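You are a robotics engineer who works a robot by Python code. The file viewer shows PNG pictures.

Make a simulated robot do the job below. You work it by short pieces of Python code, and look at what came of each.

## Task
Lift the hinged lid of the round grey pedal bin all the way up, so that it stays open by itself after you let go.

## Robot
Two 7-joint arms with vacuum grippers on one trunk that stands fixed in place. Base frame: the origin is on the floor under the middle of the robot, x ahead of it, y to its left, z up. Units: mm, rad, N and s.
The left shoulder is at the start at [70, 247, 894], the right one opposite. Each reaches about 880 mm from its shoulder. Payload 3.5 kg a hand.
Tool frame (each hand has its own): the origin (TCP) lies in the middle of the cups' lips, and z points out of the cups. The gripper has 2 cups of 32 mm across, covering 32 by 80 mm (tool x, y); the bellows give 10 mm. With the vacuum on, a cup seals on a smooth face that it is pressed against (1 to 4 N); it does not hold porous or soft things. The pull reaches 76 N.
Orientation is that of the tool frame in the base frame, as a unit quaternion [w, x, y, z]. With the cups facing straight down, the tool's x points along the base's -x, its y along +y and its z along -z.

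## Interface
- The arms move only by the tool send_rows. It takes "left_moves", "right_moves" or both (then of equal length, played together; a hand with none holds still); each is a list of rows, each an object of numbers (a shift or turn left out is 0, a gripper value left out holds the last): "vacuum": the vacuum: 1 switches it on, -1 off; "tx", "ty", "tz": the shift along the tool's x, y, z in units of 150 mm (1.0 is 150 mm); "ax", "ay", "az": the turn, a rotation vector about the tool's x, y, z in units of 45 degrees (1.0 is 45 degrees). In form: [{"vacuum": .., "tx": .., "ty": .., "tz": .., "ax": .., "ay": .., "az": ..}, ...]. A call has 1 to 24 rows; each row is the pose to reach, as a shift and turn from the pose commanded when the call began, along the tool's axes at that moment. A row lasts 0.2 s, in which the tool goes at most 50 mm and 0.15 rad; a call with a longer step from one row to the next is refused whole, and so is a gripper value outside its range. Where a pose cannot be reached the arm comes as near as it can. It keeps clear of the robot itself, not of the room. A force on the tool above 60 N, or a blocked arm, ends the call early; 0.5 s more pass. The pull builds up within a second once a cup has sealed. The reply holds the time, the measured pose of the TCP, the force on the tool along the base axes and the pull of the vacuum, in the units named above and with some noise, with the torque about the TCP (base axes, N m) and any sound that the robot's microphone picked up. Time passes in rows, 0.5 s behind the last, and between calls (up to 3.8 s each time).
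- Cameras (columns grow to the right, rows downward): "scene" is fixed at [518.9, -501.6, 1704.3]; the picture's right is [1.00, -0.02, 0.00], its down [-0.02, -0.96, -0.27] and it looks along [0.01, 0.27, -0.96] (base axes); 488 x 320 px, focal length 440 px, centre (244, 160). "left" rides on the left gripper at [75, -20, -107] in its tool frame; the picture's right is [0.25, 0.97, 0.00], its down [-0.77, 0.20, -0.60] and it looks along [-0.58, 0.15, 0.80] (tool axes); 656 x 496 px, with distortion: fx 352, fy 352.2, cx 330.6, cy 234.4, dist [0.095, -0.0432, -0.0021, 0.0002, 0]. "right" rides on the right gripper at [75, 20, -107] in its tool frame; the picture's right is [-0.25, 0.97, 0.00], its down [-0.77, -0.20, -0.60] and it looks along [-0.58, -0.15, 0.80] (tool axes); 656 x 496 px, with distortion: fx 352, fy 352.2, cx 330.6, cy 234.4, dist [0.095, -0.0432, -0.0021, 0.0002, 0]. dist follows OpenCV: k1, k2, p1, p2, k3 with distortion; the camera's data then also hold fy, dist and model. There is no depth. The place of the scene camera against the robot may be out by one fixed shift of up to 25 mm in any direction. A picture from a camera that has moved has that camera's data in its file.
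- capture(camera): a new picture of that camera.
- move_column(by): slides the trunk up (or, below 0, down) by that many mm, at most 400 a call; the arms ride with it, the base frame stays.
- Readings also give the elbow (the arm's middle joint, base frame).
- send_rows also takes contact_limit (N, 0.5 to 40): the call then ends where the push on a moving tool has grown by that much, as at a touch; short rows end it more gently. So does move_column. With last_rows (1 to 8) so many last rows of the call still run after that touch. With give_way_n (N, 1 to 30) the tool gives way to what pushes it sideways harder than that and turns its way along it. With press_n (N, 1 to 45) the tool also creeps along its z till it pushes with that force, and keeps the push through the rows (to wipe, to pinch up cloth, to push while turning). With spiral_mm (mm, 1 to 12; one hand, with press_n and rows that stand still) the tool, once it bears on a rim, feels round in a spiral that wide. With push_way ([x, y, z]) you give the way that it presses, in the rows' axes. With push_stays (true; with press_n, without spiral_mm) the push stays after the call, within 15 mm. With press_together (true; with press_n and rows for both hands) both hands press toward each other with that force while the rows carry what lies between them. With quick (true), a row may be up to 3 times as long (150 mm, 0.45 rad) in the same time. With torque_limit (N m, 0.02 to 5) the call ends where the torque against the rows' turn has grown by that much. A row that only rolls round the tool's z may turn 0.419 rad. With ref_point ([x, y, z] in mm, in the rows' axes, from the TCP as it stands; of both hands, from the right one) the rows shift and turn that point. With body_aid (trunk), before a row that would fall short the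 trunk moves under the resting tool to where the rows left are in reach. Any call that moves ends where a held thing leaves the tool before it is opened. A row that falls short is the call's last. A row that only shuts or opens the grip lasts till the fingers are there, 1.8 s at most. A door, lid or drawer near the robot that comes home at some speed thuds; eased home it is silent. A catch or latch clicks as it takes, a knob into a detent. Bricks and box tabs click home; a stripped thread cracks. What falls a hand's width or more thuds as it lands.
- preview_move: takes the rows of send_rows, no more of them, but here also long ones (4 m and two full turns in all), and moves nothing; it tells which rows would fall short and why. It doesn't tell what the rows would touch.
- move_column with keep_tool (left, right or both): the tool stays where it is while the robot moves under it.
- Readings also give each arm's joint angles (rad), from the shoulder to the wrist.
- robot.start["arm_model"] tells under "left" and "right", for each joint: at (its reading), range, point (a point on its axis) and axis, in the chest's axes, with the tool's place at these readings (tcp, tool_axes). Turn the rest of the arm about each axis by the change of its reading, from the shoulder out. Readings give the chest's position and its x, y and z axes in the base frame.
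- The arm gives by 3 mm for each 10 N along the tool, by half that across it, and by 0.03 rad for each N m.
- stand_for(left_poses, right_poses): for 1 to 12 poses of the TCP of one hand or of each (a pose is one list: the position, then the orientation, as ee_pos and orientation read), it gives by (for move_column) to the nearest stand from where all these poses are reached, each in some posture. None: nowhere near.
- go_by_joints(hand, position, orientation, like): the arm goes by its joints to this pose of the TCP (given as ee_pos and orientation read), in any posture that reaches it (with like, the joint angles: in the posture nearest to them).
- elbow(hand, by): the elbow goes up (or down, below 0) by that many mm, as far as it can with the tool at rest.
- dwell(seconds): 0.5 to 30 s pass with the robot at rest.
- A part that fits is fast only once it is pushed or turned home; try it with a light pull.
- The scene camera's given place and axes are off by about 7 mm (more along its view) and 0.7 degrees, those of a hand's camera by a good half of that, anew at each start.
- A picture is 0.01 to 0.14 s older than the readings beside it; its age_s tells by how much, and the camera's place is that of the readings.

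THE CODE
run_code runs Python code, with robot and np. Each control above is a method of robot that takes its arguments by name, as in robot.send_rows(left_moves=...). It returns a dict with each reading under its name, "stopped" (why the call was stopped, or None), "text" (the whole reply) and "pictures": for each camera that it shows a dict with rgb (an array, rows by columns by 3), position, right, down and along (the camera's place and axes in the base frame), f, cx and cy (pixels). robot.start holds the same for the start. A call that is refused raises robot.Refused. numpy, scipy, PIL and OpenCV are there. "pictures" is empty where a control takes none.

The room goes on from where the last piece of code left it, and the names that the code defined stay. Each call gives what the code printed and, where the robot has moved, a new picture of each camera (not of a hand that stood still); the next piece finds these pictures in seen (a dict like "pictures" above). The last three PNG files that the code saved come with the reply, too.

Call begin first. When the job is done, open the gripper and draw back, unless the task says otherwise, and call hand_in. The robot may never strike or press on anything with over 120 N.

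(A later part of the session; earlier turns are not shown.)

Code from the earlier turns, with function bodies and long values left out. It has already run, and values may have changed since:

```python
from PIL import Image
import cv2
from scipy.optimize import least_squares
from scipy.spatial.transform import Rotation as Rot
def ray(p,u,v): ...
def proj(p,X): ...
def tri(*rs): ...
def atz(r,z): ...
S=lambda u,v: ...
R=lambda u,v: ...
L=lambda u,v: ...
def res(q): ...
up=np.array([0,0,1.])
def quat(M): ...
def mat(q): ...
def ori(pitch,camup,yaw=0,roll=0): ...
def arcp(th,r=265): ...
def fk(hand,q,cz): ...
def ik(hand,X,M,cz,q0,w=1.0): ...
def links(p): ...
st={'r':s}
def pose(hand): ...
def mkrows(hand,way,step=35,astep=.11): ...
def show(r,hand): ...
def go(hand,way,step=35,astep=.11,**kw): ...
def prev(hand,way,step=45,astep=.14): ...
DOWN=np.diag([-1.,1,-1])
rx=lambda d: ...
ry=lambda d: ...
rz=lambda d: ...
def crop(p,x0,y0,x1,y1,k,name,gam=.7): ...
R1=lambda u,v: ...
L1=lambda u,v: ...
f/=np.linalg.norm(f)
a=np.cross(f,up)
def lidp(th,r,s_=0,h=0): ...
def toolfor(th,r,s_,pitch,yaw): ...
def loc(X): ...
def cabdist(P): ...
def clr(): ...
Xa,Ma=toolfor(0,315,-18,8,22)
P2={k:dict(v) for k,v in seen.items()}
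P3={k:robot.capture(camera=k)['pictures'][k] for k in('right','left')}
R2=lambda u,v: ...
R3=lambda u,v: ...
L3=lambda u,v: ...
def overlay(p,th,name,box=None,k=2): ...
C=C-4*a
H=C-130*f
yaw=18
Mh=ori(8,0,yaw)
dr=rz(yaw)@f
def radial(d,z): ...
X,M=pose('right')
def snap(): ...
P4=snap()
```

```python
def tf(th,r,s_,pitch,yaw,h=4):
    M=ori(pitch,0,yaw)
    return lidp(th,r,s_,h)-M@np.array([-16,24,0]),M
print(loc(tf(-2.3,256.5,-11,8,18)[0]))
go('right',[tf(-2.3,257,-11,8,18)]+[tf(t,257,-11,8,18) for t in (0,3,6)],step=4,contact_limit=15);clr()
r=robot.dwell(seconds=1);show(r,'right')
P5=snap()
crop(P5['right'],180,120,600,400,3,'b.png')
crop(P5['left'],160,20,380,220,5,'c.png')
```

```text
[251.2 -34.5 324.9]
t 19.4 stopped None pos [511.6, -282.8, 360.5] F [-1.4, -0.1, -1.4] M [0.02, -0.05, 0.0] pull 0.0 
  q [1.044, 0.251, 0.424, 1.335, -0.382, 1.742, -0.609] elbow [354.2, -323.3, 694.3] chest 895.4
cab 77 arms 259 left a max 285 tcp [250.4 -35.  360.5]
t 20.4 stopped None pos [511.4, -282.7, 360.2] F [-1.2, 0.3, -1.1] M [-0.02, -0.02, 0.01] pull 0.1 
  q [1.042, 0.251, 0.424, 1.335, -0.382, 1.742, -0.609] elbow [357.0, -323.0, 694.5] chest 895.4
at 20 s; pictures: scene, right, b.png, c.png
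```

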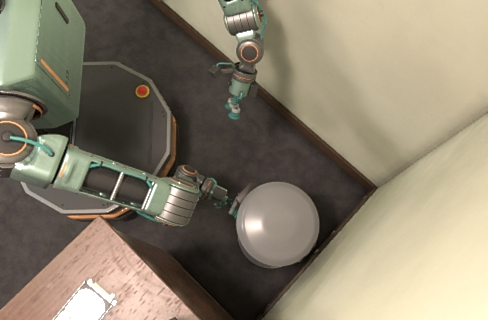

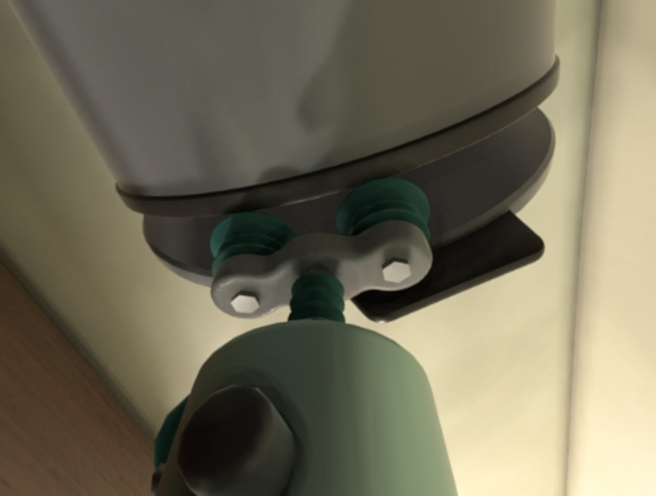

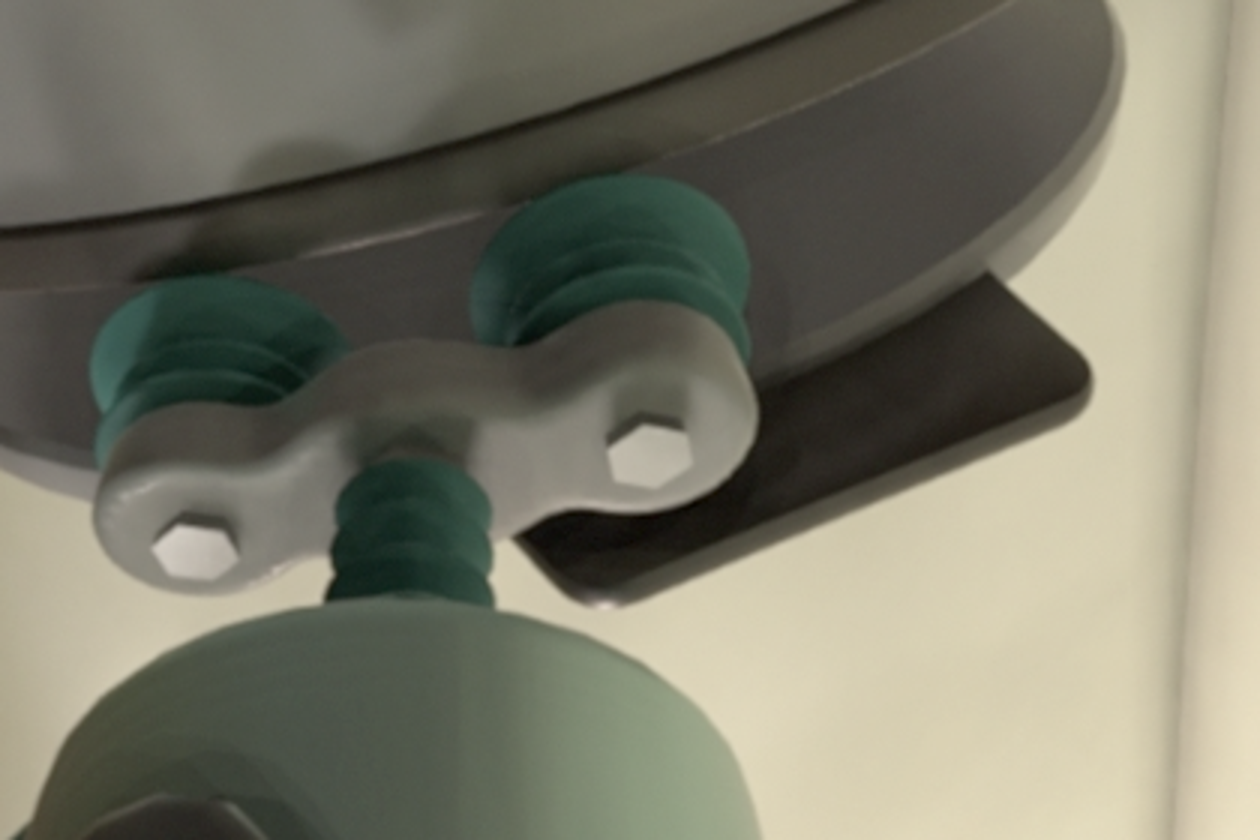

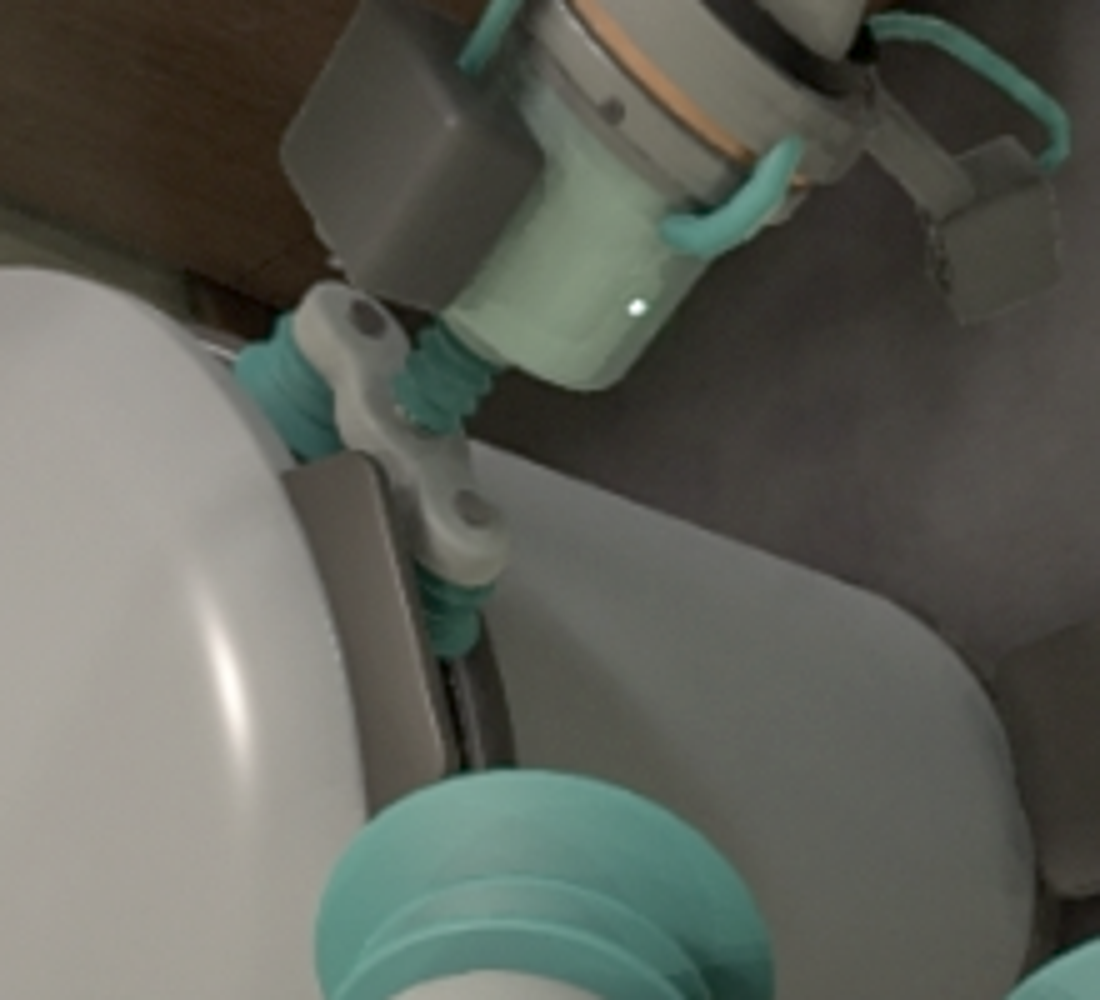

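```python
go('right',[tf(t,257.5,-11,8,18) for t in (8,11,14,18,22)],step=6,contact_limit=8);clr()
r=robot.dwell(seconds=1);show(r,'right')
P6=snap()
overlay(P6['right'],21,'b.png');overlay(P6['left'],21,'c.png')
```

```text
t 23.9 stopped None pos [525.8, -294.3, 433.0] F [-0.9, 1.9, -0.4] M [-0.04, -0.04, -0.01] pull 0.0 
  q [1.255, 0.309, 0.374, 1.602, -0.374, 1.808, -0.62] elbow [390.6, -346.3, 760.7] chest 895.4
cab 92 arms 226 left a max 285 tcp [232.2 -33.4 433. ]
t 24.9 stopped None pos [525.6, -294.3, 432.8] F [-0.7, 1.3, 0.1] M [0.02, 0.0, -0.05] pull 0.0 
  q [1.253, 0.309, 0.374, 1.6, -0.374, 1.808, -0.62] elbow [390.6, -346.3, 760.7] chest 895.4
at 25 s; pictures: scene, right, b.png, c.png
```

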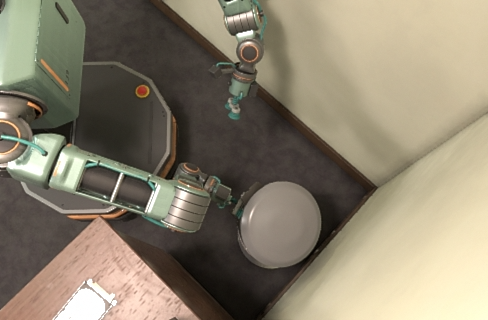

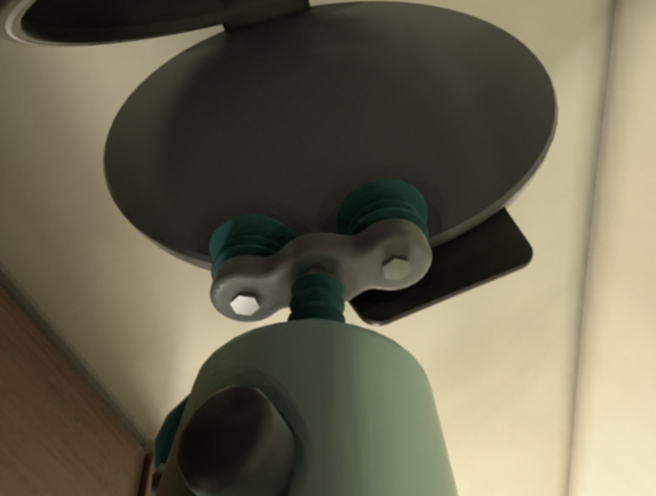

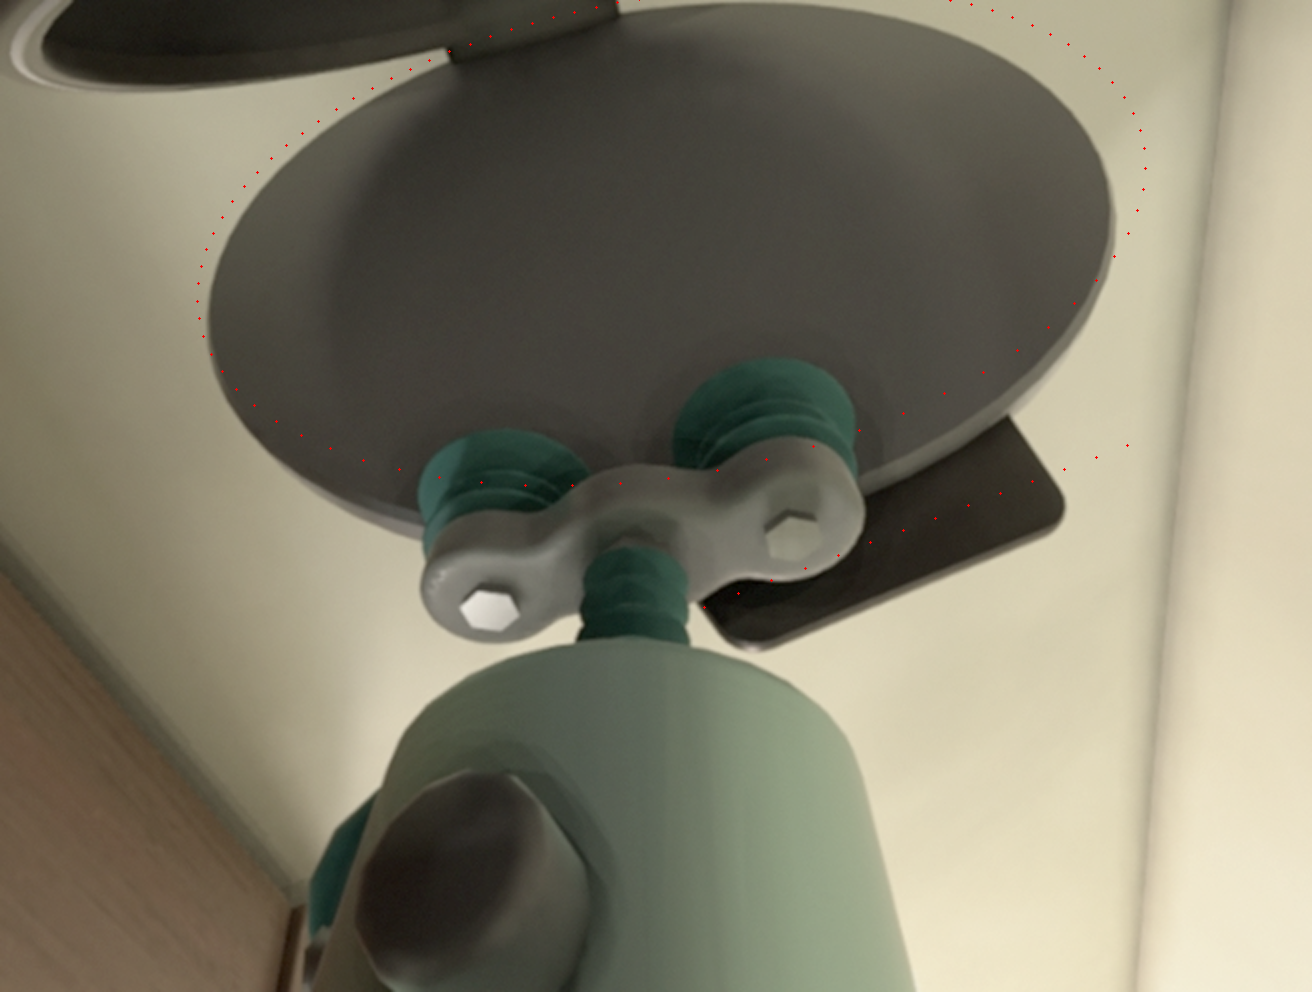

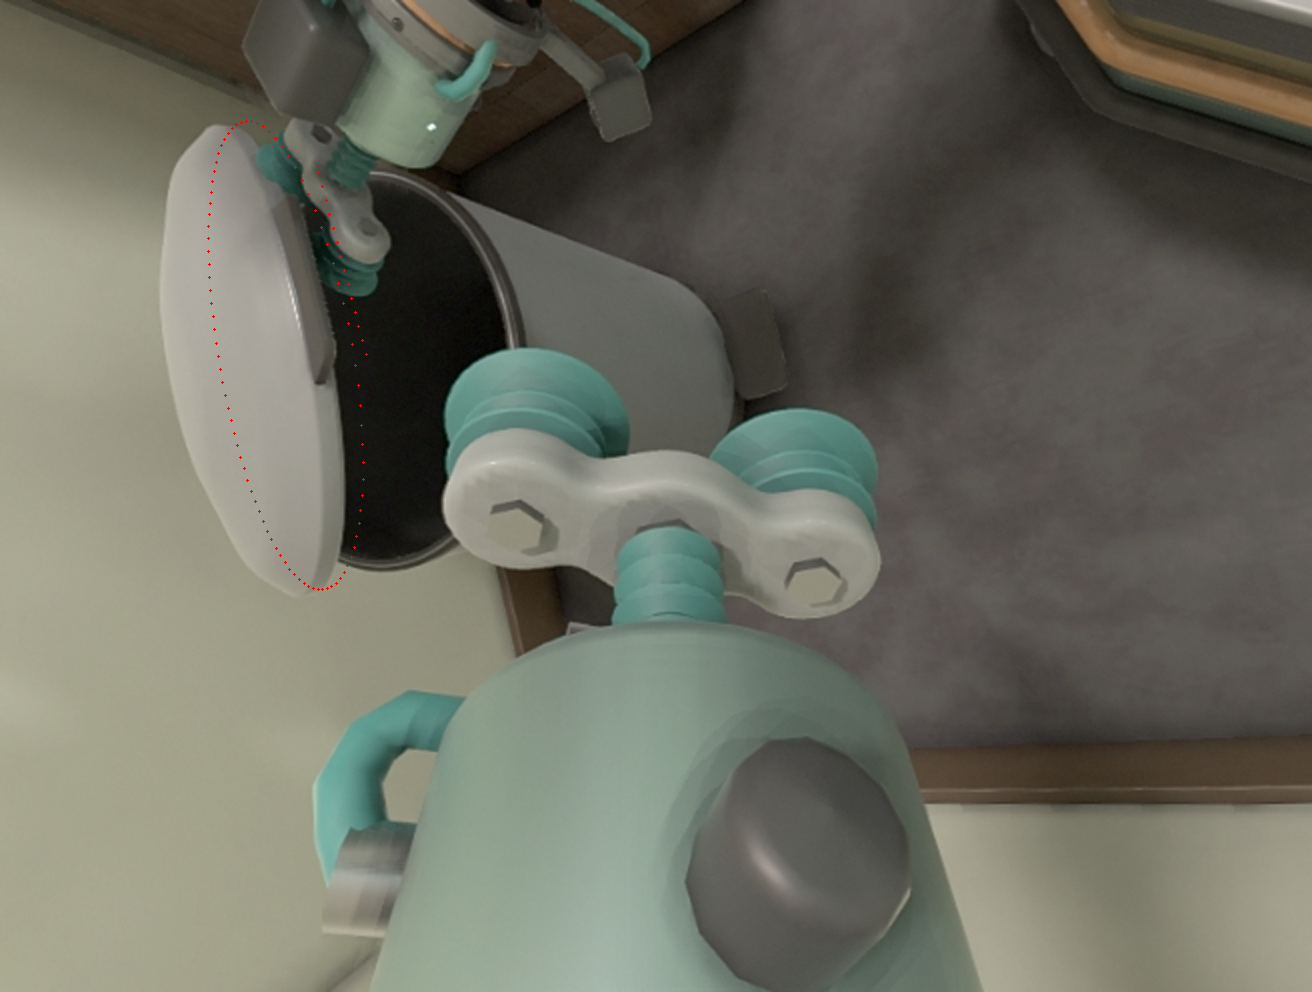

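```python
def px(p,pts,k=2): return [ray(p,u/k-.5,v/k-.5) for u,v in pts]
def circ_res(rs,c,n,Rr):
    out=[]
    e1=np.cross(n,a);e1/=np.linalg.norm(e1);e2=np.cross(n,e1)
    ph=np.linspace(0,2*np.pi,1440);Q=c+Rr*(np.outer(np.cos(ph),e1)+np.outer(np.sin(ph),e2))
    for o_,d in rs:
        X=o_+d*((c-o_)@n)/(d@n);rad=X-c;rho=np.linalg.norm(rad);t=np.cross(n,rad/rho)
        Xc=c+rad/rho*Rr;m=np.cross(d,t);m/=np.linalg.norm(m)
        out.append((Xc-o_)@m)
    return out
def nrm(th): t=np.radians(th);return up*np.cos(t)-f*np.sin(t)
rs6=px(P6['right'],[(208,320),(225,240),(280,172),(360,112),(450,66),(620,14),(750,3),(900,20),(1020,68),(1090,140),(1110,215),(1080,310),(1000,392),(900,460),(260,440),(330,490)])
rl6=px(P6['left'],[(345,480),(340,555),(341,420)])
def rr(q): return circ_res(rs6+rl6,H+q[0]*f+q[1]*a+q[2]*up,nrm(q[3]),q[4])
o=least_squares(rr,[118,0,55,24,126]);print(o.x,np.round(o.fun,1))
q=o.x;t=np.radians(q[3]);print('back edge',q[0]-q[4]*np.cos(t),q[2]-q[4]*np.sin(t),'front edge',q[0]+q[4]*np.cos(t),q[2]+q[4]*np.sin(t))
X,M=pose('right');cen=H+q[0]*f+q[1]*a+q[2]*up
for y in(24,-24):
    c=X+M@[-16,y,0];d=c-cen;h=d@nrm(q[3]);print(y,'h',round(h,1),'rho',round(np.sqrt(d@d-h*h),1))
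crop(P6['left'],100,40,230,200,7,'c.png')
```

```text
[129.94  -6.04  51.81  23.19 121.85] [-0.6  0.5 -0.1 -0.5 -0.4  0.5  0.1 -0.5 -0.5 -0.8 -0.5 -0.1 -0.6  0.3  0.1  0.6 -0.2 -3.5  0.8]
back edge 17.93331942049987 3.8301028904106857 front edge 241.94373792906498 99.78363155494891
24 h 3.4 rho 118.5
-24 h 9.3 rho 116.2
at 25 s; pictures: c.png
```

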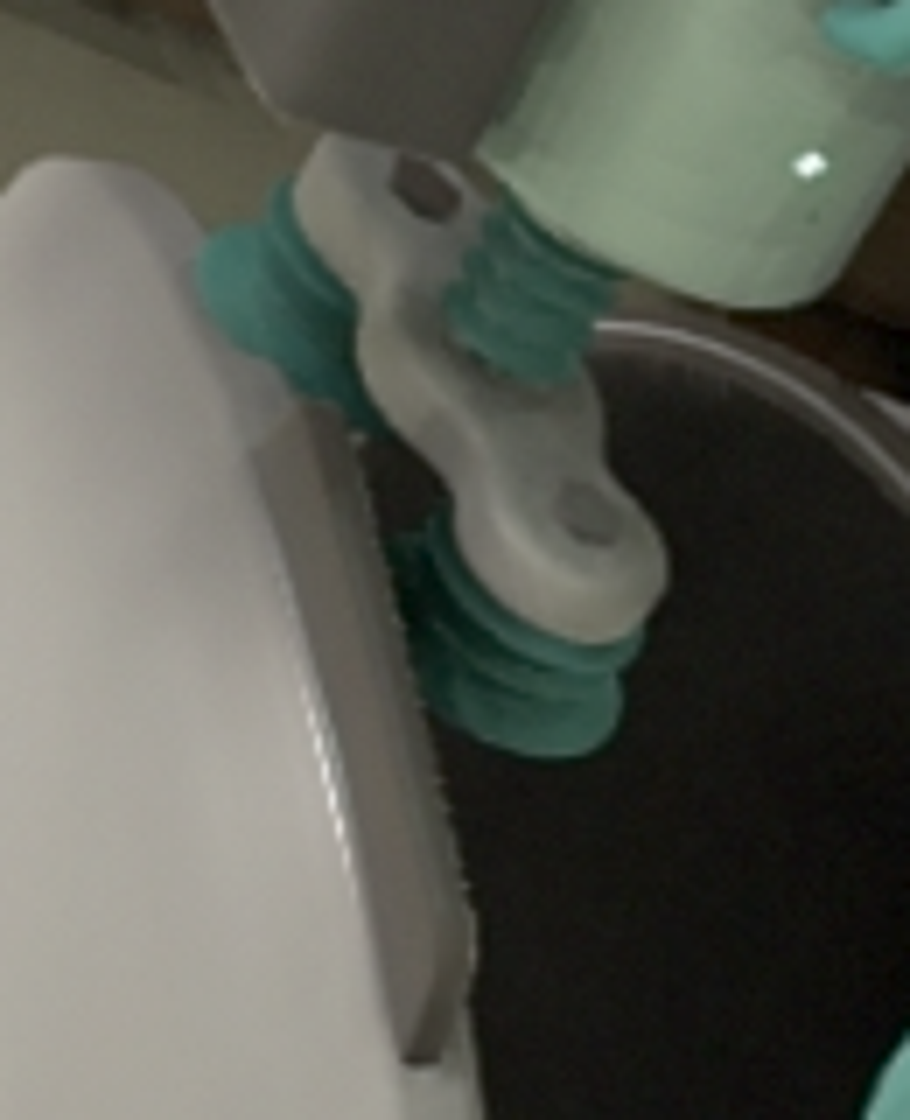

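```python
w=[tf(26,258,-10,7,17),tf(32,258,-8,5,16),tf(38,258,-6,3,15),tf(44,257,-4,1,14),tf(48,256,-2,0,13)]
prev('right',w)
go('right',w,step=8,contact_limit=8);clr()
r=robot.dwell(seconds=1);show(r,'right')
P7=snap()
overlay(P7['right'],51,'b.png');overlay(P7['left'],51,'c.png')
```

```text
every row is in reach
t 30.1 stopped None pos [580.6, -337.2, 524.2] F [-0.8, 0.2, 0.2] M [-0.04, -0.03, -0.01] pull 0.1 
  q [1.443, 0.401, 0.386, 1.66, -0.347, 1.834, -0.672] elbow [396.8, -375.2, 824.4] chest 895.4
cab 111 arms 208 left a max 285 tcp [162.9 -26.2 524.2]
t 31.1 stopped None pos [580.5, -337.3, 524.4] F [-0.9, 0.1, 0.3] M [-0.01, 0.0, -0.03] pull 0.1 
  q [1.445, 0.401, 0.382, 1.663, -0.347, 1.833, -0.668] elbow [400.0, -375.5, 824.3] chest 895.4
at 31 s; pictures: scene, right, b.png, c.png
```

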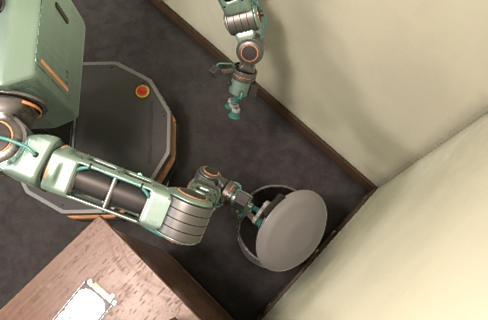

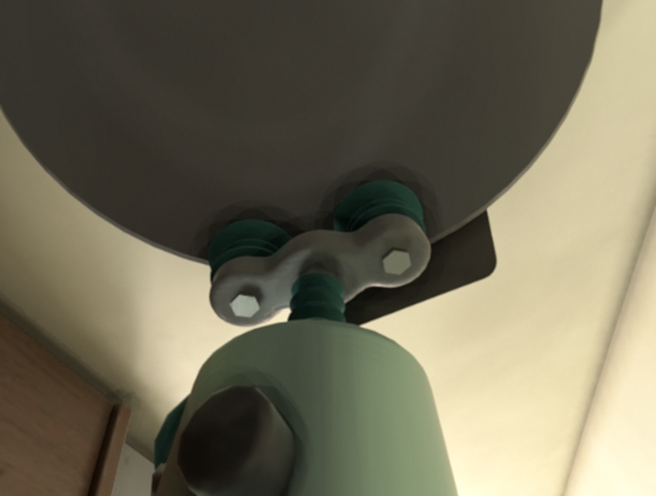

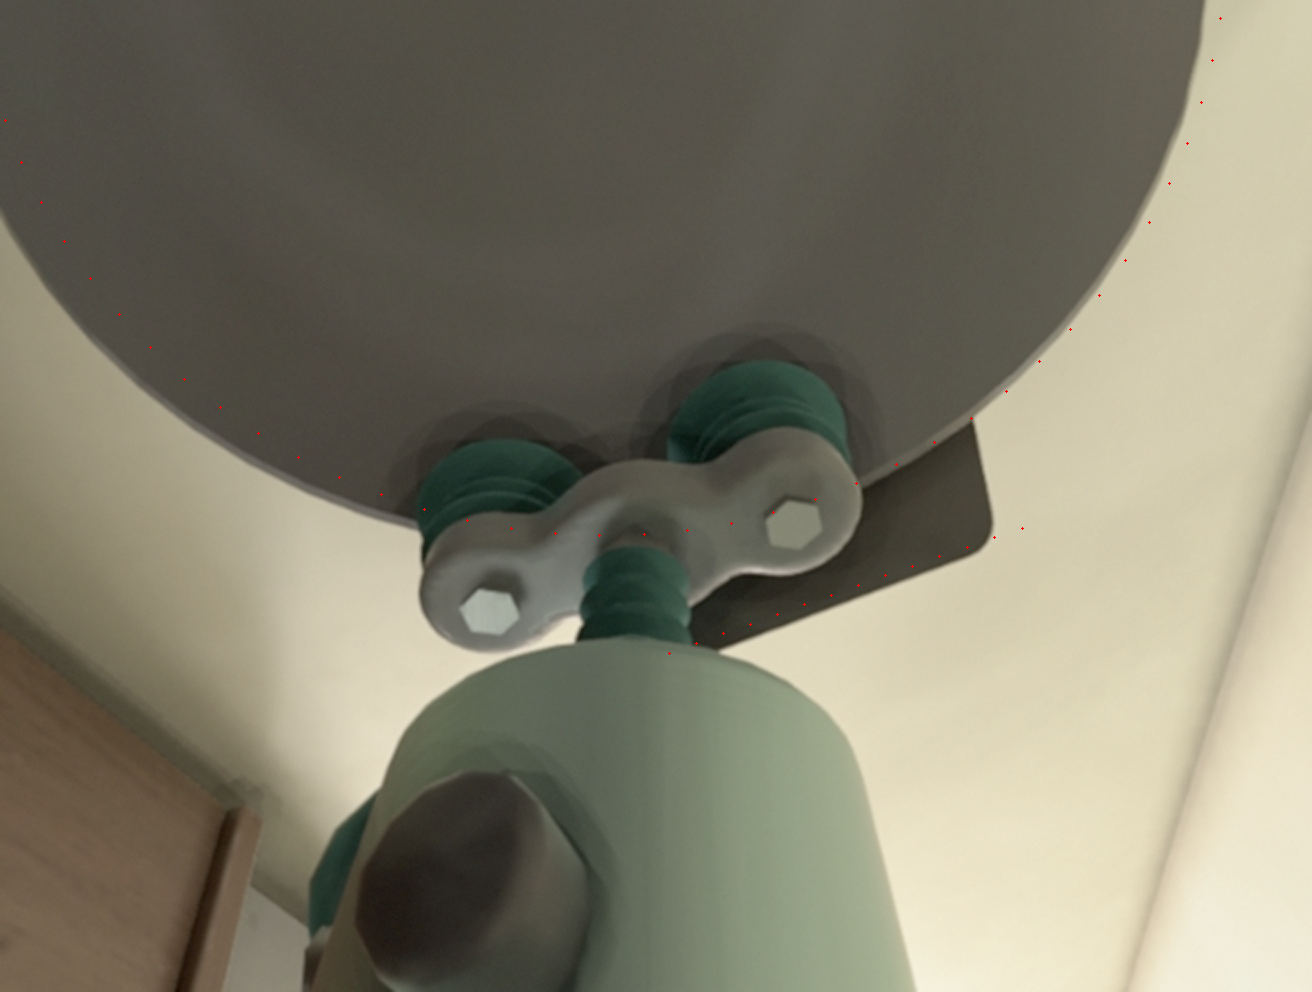

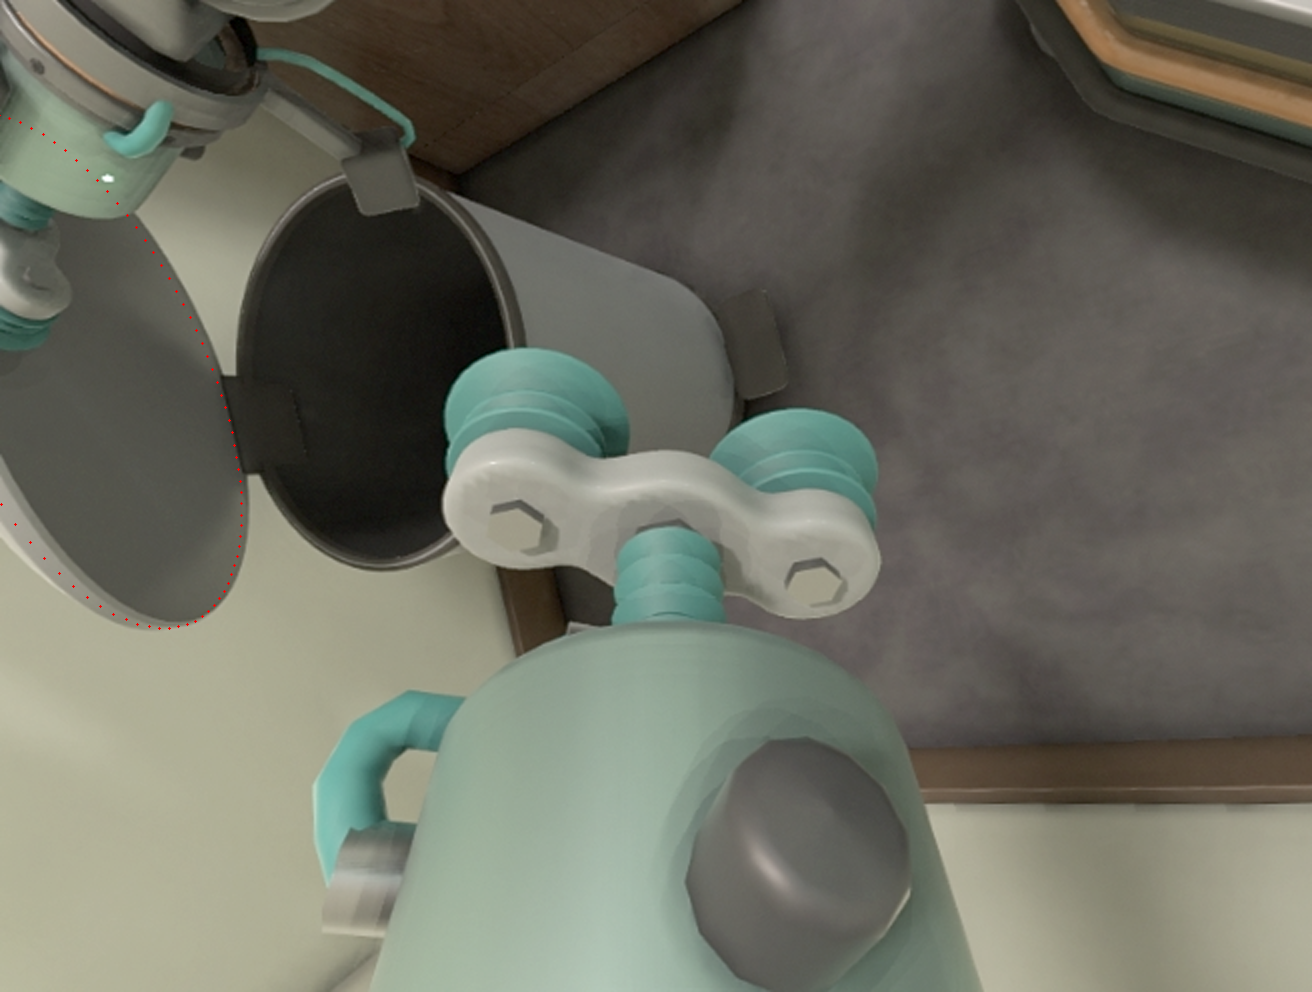

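```python
Ml=rz(12)@rx(-63)@DOWN
wl=[([480,-10,580],Ml)]
prev('left',wl);go('left',wl,step=15,astep=.06);clr()
def tc(th,r,s_,pitch,yaw,h=0): return lidp(th,r,s_,h),ori(pitch,0,yaw)
q=np.array(st['r']['right_joint angles'])
plan=[tc(52,235,-20,-4,11),tc(58,225,-12,-10,7),tc(64,215,-5,-16,4),tc(70,210,0,-17,2),tc(80,210,0,-10,2),tc(90,210,0,0,2),tc(100,210,0,10,2),tc(105,210,0,15,2)]
for X,M in plan:
    q,e=ik('right',X,M,895,q,1.5);p,_=fk('right',q,895)
    print(X.round(),'e',round(e,1),q,'cab',round(cabdist(links(p)).min()),'elb',p[3].round())
prev('right',plan)
```

```text
every row is in reach
t 33.8 stopped None pos [476.9, -15.9, 584.1] F [0.5, 0.5, -0.1] M [0.0, 0.0, 0.02] pull 0.1 
  q [1.731, 0.349, 0.499, 1.904, -0.55, 0.086, -0.11] elbow [410.1, 354.1, 923.2] chest 893.5
cab 109 arms 243 left a max 354 tcp [161.5 -29.5 522.3]
[ 598. -345.  532.] e 0.0 [ 1.43  0.4   0.41  1.59 -0.34  1.85 -0.69] cab 109 elb [ 396. -375.  820.]
[ 622. -357.  538.] e 0.0 [ 1.37  0.39  0.47  1.43 -0.33  1.87 -0.72] cab 102 elb [ 394. -369.  802.]
[ 645. -370.  540.] e 0.0 [ 1.31  0.36  0.5   1.24 -0.31  1.86 -0.74] cab 95 elb [ 391. -359.  781.]
[ 664. -382.  544.] e 0.0 [ 1.28  0.37  0.56  1.14 -0.29  1.81 -0.77] cab 91 elb [ 387. -360.  773.]
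[ 690. -406.  554.] e 0.0 [ 1.32  0.45  0.66  1.16 -0.27  1.64 -0.82] cab 87 elb [ 383. -386.  788.]
[ 716. -431.  557.] e 0.0 [ 1.31  0.56  0.87  1.17 -0.17  1.43 -0.88] cab 74 elb [ 370. -417.  796.]
[ 742. -457.  554.] e 0.0 [ 1.28  0.62  1.11  1.1   0.01  1.21 -0.91] cab 59 elb [ 359. -433.  793.]
[ 755. -469.  550.] e 0.0 [ 1.26  0.63  1.22  1.03  0.1   1.09 -0.92] cab 57 elb [ 358. -433.  790.]
every row is in reach
at 34 s; hardest press of base, trunk or arm so far: 40 N; pictures: scene, right, left
```

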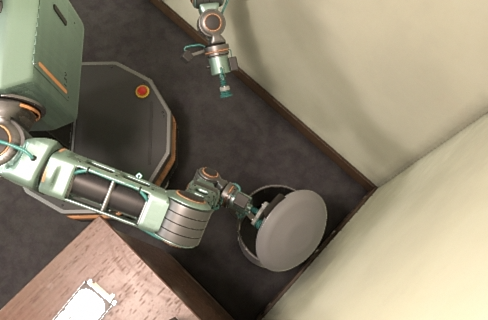

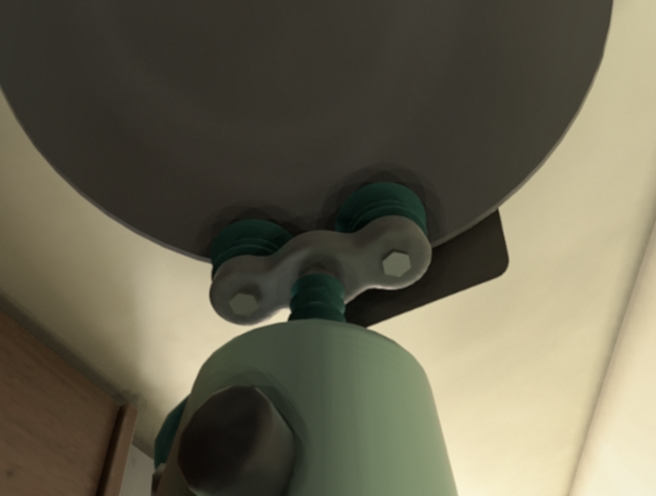

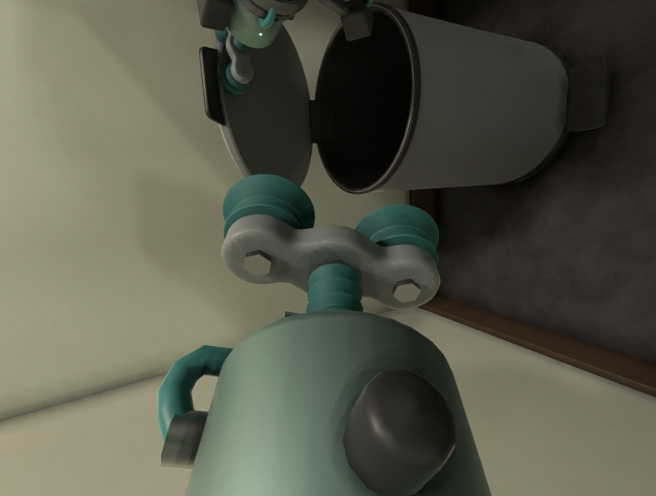

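```python
r=robot.elbow(hand='left',by=90);show(r,'left');clr();print(r['text'])
```

```text
t 35.3 stopped stopped (left hand): the arm was blocked (forearm on something outside); the commanded pose is now the measured one pos [477.5, -11.8, 580.9] F [-0.3, 0.1, 0.6] M [0.01, -0.02, 0.01] pull 0.3 
  q [1.756, 0.267, 0.394, 1.89, -0.663, 0.113, -0.068] elbow [417.4, 328.7, 936.2] chest 899.7
cab 113 arms 242 left a max 340 tcp [161.7 -26.9 521.9]
time: 35.3
left_ee_pos: [477.5, -11.8, 580.9]
left_orientation: [0.054, -0.087, 0.85, -0.517]
left_contact_force: [-0.3, 0.1, 0.6]
left_moment: [0.01, -0.02, 0.01]
left_pull: 0.3
left_joint angles: [1.756, 0.267, 0.394, 1.89, -0.663, 0.113, -0.068]
left_elbow: [417.4, 328.7, 936.2]
left hand out of reach, approached as far as the arm can: row 1
right_ee_pos: [581.0, -338.5, 521.9]
right_orientation: [0.683, 0.188, 0.681, -0.188]
right_contact_force: [-2.0, -0.9, 0.4]
right_moment: [0.0, -0.01, 0.0]
right_pull: 0.1
right_joint angles: [1.431, 0.398, 0.386, 1.648, -0.347, 1.829, -0.667]
right_elbow: [399.3, -375.5, 821.4]
the left forearm leant on something, up to 61 N
trunk travel left (down, up): [-395.0, 445.0]
chest position: [0.5, 0.4, 899.7]
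chest axes: [[1.0, -0.0009, 0.0006], [0.0009, 1.0, 0.0001], [-0.0006, -0.0001, 1.0]]
hardest press of base, trunk or arm so far: 59 N
stops so far: 1
stopped (left hand): the arm was blocked (forearm on something outside); the commanded pose is now the measured one
at 35 s; hardest press of base, trunk or arm so far: 59 N; pictures: scene, right, left
```

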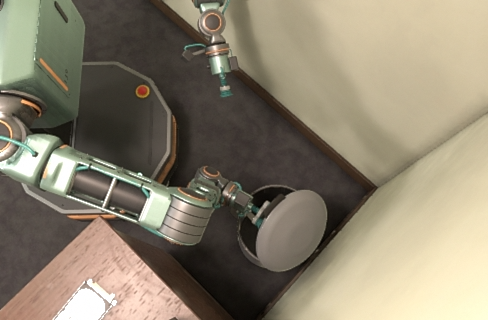

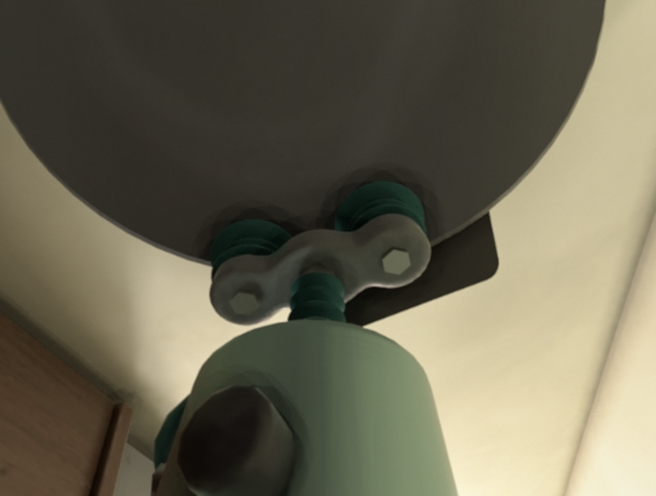

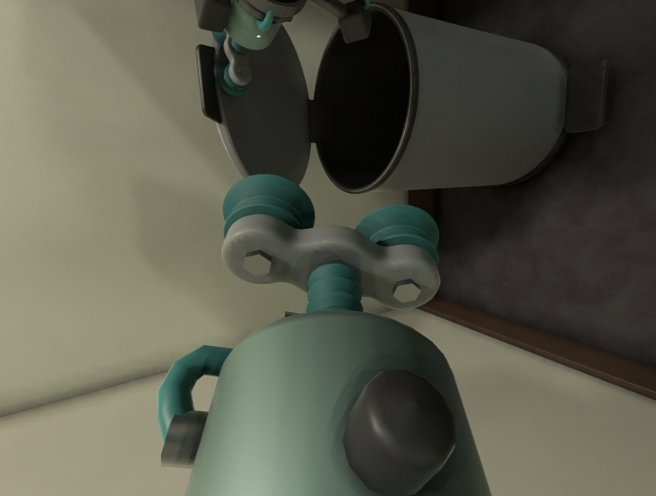

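```python
r=st['r'];ql=np.array(r['left_joint angles']);cz=r['chest position'][2]
p,Mq=fk('left',ql,cz);print([loc(x) for x in p])
def jac(hand,q,cz):
    p0,M0=fk(hand,q,cz);J=[]
    for i in range(7):
        d=np.zeros(7);d[i]=1e-4;p1,M1=fk(hand,q+d,cz)
        J.append(np.r_[p1[-1]-p0[-1],200*Rot.from_matrix(M1@M0.T).as_rotvec()]/1e-4)
    return np.array(J).T
q=ql.copy()
for i in range(30):
    n=np.linalg.svd(jac('left',q,cz))[2][-1]
    if (fk('left',q+.01*n,cz)[0][3]-fk('left',q,cz)[0][3])[2]<0:n=-n
    q=q+.04*n
    if i%5==4:
        p,_=fk('left',q,cz);print(q,p[3].round(),((p[2:7]-H)@a).round())
```

```text
[array([885.7, -12.6, 899.8]), array([936.1,  39.5, 899.7]), array([882.5, 130.3, 918.8]), array([743.7, 340. , 935.7]), array([655. , 276.9, 701.9]), array([602.9, 230.9, 667.1]), array([562.5, 203.4, 641.8]), array([463.3, 136. , 579.9])]
[ 1.79  0.18  0.28  1.88 -0.78  0.14 -0.02] [421. 301. 947.] [124. 322. 279. 231. 204.]
[ 1.81  0.08  0.18  1.87 -0.91  0.18  0.03] [423. 271. 956.] [118. 302. 281. 232. 204.]
[ 1.83 -0.02  0.07  1.86 -1.03  0.23  0.08] [423. 239. 960.] [110. 279. 284. 232. 204.]
[ 1.83 -0.07  0.    1.85 -1.1   0.25  0.11] [422. 220. 961.] [105. 265. 285. 232. 204.]
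[ 1.83 -0.05  0.03  1.85 -1.07  0.24  0.1 ] [422. 227. 962.] [107. 270. 285. 232. 204.]
[ 1.83 -0.07  0.    1.85 -1.1   0.25  0.11] [422. 220. 962.] [105. 265. 285. 232. 204.]
at 35 s; hardest press of base, trunk or arm so far: 59 N; pictures: none, as the robot has not moved
```

```python
r=robot.elbow(hand='left',by=20);show(r,'left');clr();print(r['text'])
```

```text
t 36.3 stopped None pos [477.7, -12.8, 578.9] F [0.8, -0.6, 0.4] M [-0.03, 0.01, -0.03] pull 0.1 
  q [1.81, 0.108, 0.206, 1.874, -0.873, 0.173, 0.023] elbow [425.3, 281.6, 953.0] chest 898.8
cab 113 arms 241 left a max 308 tcp [163.4 -24.8 522.7]
time: 36.3
left_ee_pos: [477.7, -12.8, 578.9]
left_orientation: [0.054, -0.089, 0.849, -0.518]
left_contact_force: [0.8, -0.6, 0.4]
left_moment: [-0.03, 0.01, -0.03]
left_pull: 0.1
left_joint angles: [1.81, 0.108, 0.206, 1.874, -0.873, 0.173, 0.023]
left_elbow: [425.3, 281.6, 953.0]
right_ee_pos: [581.3, -335.8, 522.7]
right_orientation: [0.682, 0.188, 0.681, -0.188]
right_contact_force: [-0.9, 1.7, 0.6]
right_moment: [-0.04, -0.04, -0.07]
right_pull: 0.0
right_joint angles: [1.435, 0.398, 0.386, 1.651, -0.347, 1.829, -0.668]
right_elbow: [395.7, -373.6, 825.6]
trunk travel left (down, up): [-395.0, 445.0]
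chest position: [0.5, -0.4, 898.8]
chest axes: [[1.0, 0.0001, -0.0002], [-0.0001, 1.0, -0.0002], [0.0002, 0.0002, 1.0]]
hardest press of base, trunk or arm so far: 59 N
stops so far: 1
at 36 s; hardest press of base, trunk or arm so far: 59 N; pictures: scene, right
```

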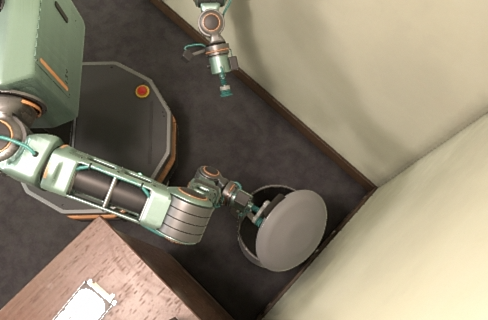

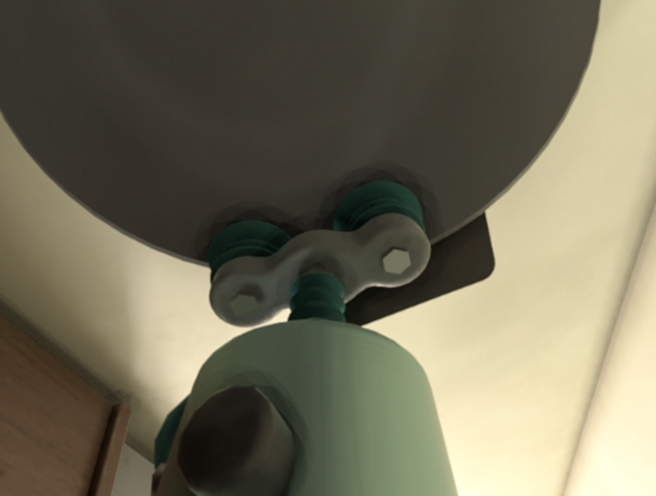

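```python
go('right',plan[:3],step=6,astep=.04,contact_limit=8);clr()
r=robot.dwell(seconds=1);show(r,'right')
P8=snap()
overlay(P8['right'],66,'b.png');overlay(P8['left'],66,'c.png')
```

```text
t 39.8 stopped None pos [646.1, -369.3, 540.7] F [-0.6, 0.8, 0.2] M [-0.02, -0.03, -0.02] pull 0.1 
  q [1.304, 0.361, 0.501, 1.232, -0.304, 1.859, -0.733] elbow [390.1, -355.8, 783.1] chest 898.9
cab 97 arms 260 left a max 308 tcp [ 93.5  -3.9 540.7]
t 40.8 stopped None pos [646.3, -369.3, 540.5] F [-0.2, -0.2, 0.5] M [-0.02, 0.0, -0.06] pull 0.1 
  q [1.302, 0.361, 0.503, 1.23, -0.304, 1.857, -0.733] elbow [390.1, -355.8, 783.1] chest 898.8
at 41 s; hardest press of base, trunk or arm so far: 59 N; pictures: scene, right, b.png, c.png
```

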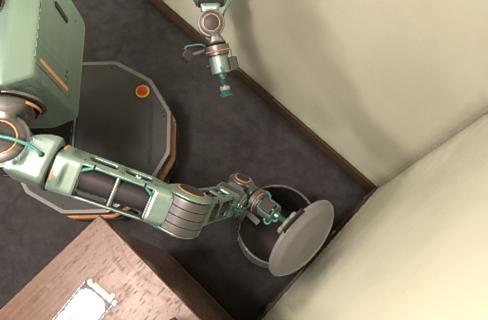

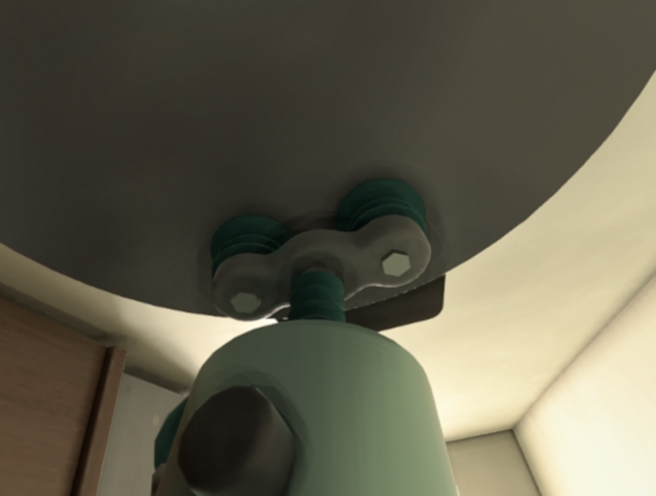

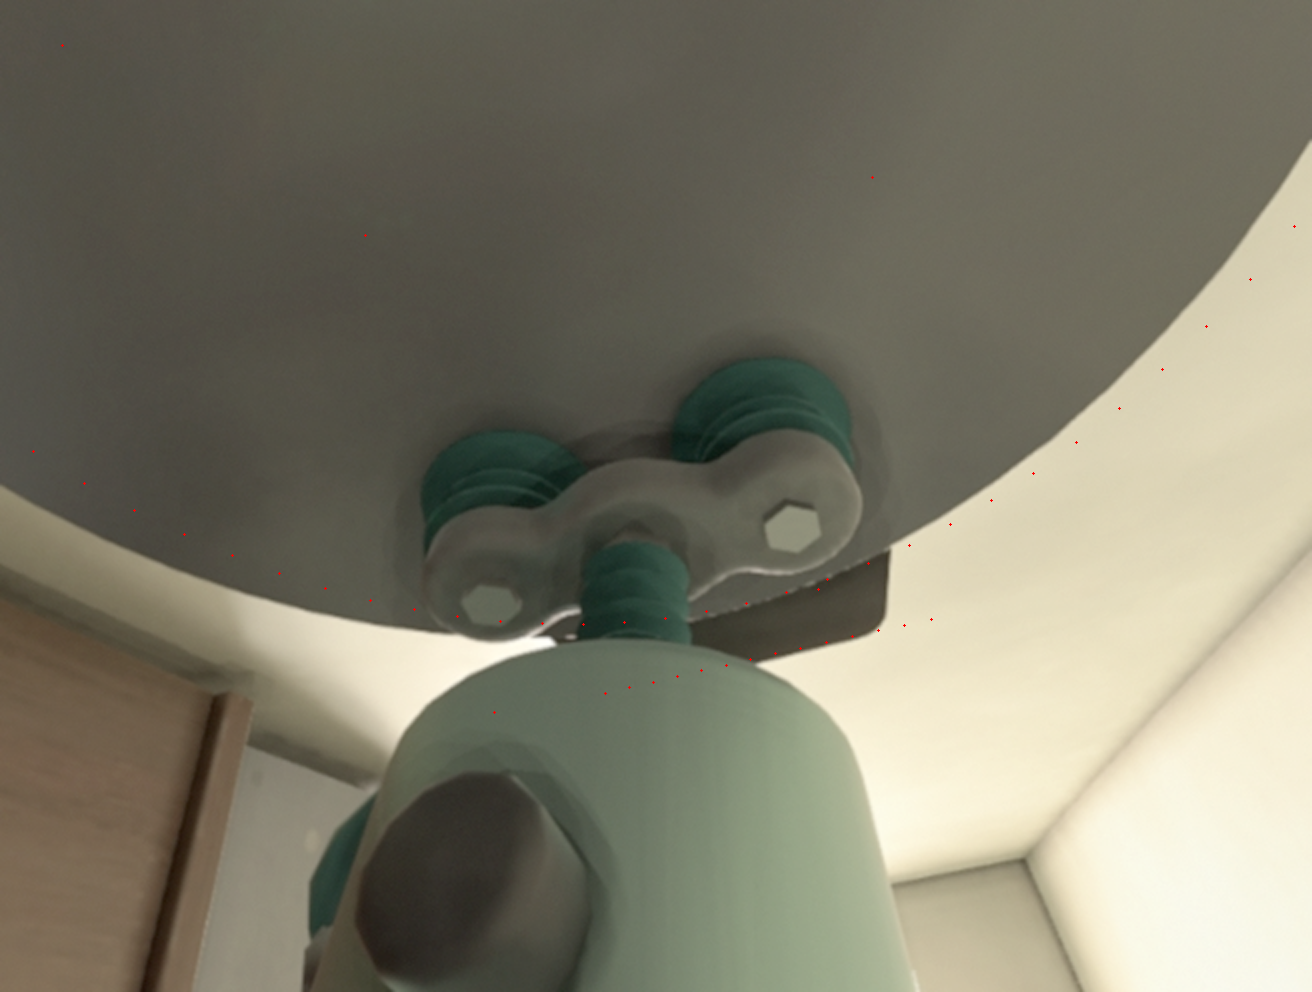

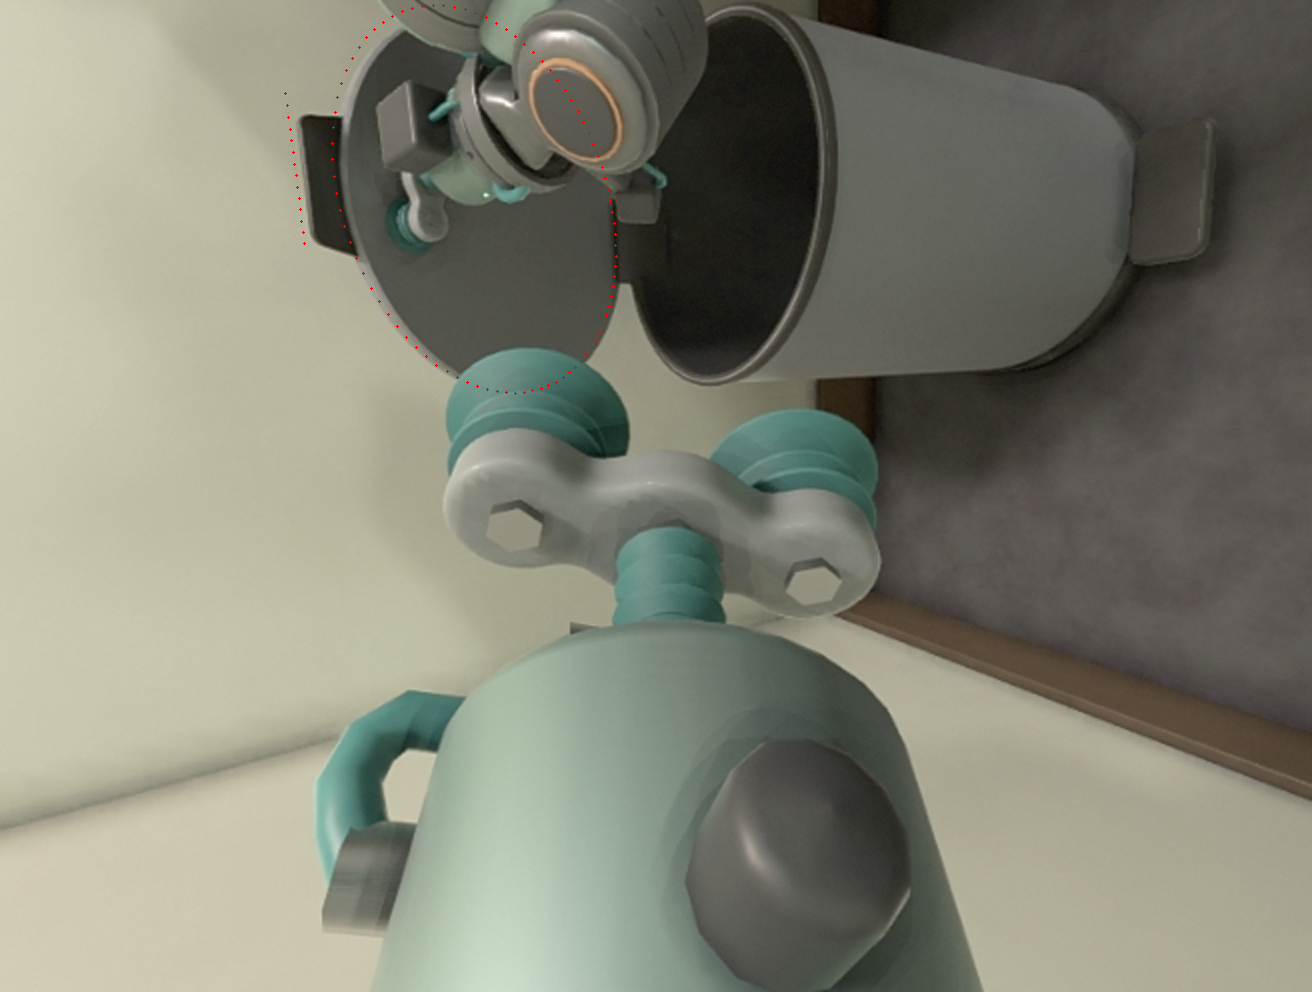

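```python
rows=mkrows('right',[tc(69,213,-4,-20,2)],step=5,astep=.03)
for x in rows: x['vacuum']=1
r=robot.send_rows(right_moves=rows,contact_limit=8);show(r,'right');clr()
r=robot.dwell(seconds=1.5);show(r,'right')
```

```text
t 42.1 stopped stopped in row 4 (right hand): the force on the tool changed by as much as was asked; the commanded pose now lies on the row's line, as far along as the tool got pos [650.2, -375.9, 543.4] F [-1.2, 0.0, 2.9] M [-0.12, -0.18, -0.01] pull 75.5 
  q [1.29, 0.356, 0.504, 1.185, -0.3, 1.857, -0.73] elbow [390.4, -358.1, 778.9] chest 898.8
cab 96 arms 266 left a max 308 tcp [ 86.   -5.8 543.4]
t 43.6 stopped None pos [650.1, -375.8, 543.3] F [-1.8, -0.5, 2.6] M [-0.11, -0.1, -0.02] pull 75.2 
  q [1.29, 0.356, 0.504, 1.185, -0.3, 1.857, -0.73] elbow [390.4, -358.1, 778.9] chest 898.8
at 44 s; hardest press of base, trunk or arm so far: 59 N; pictures: scene, right
```

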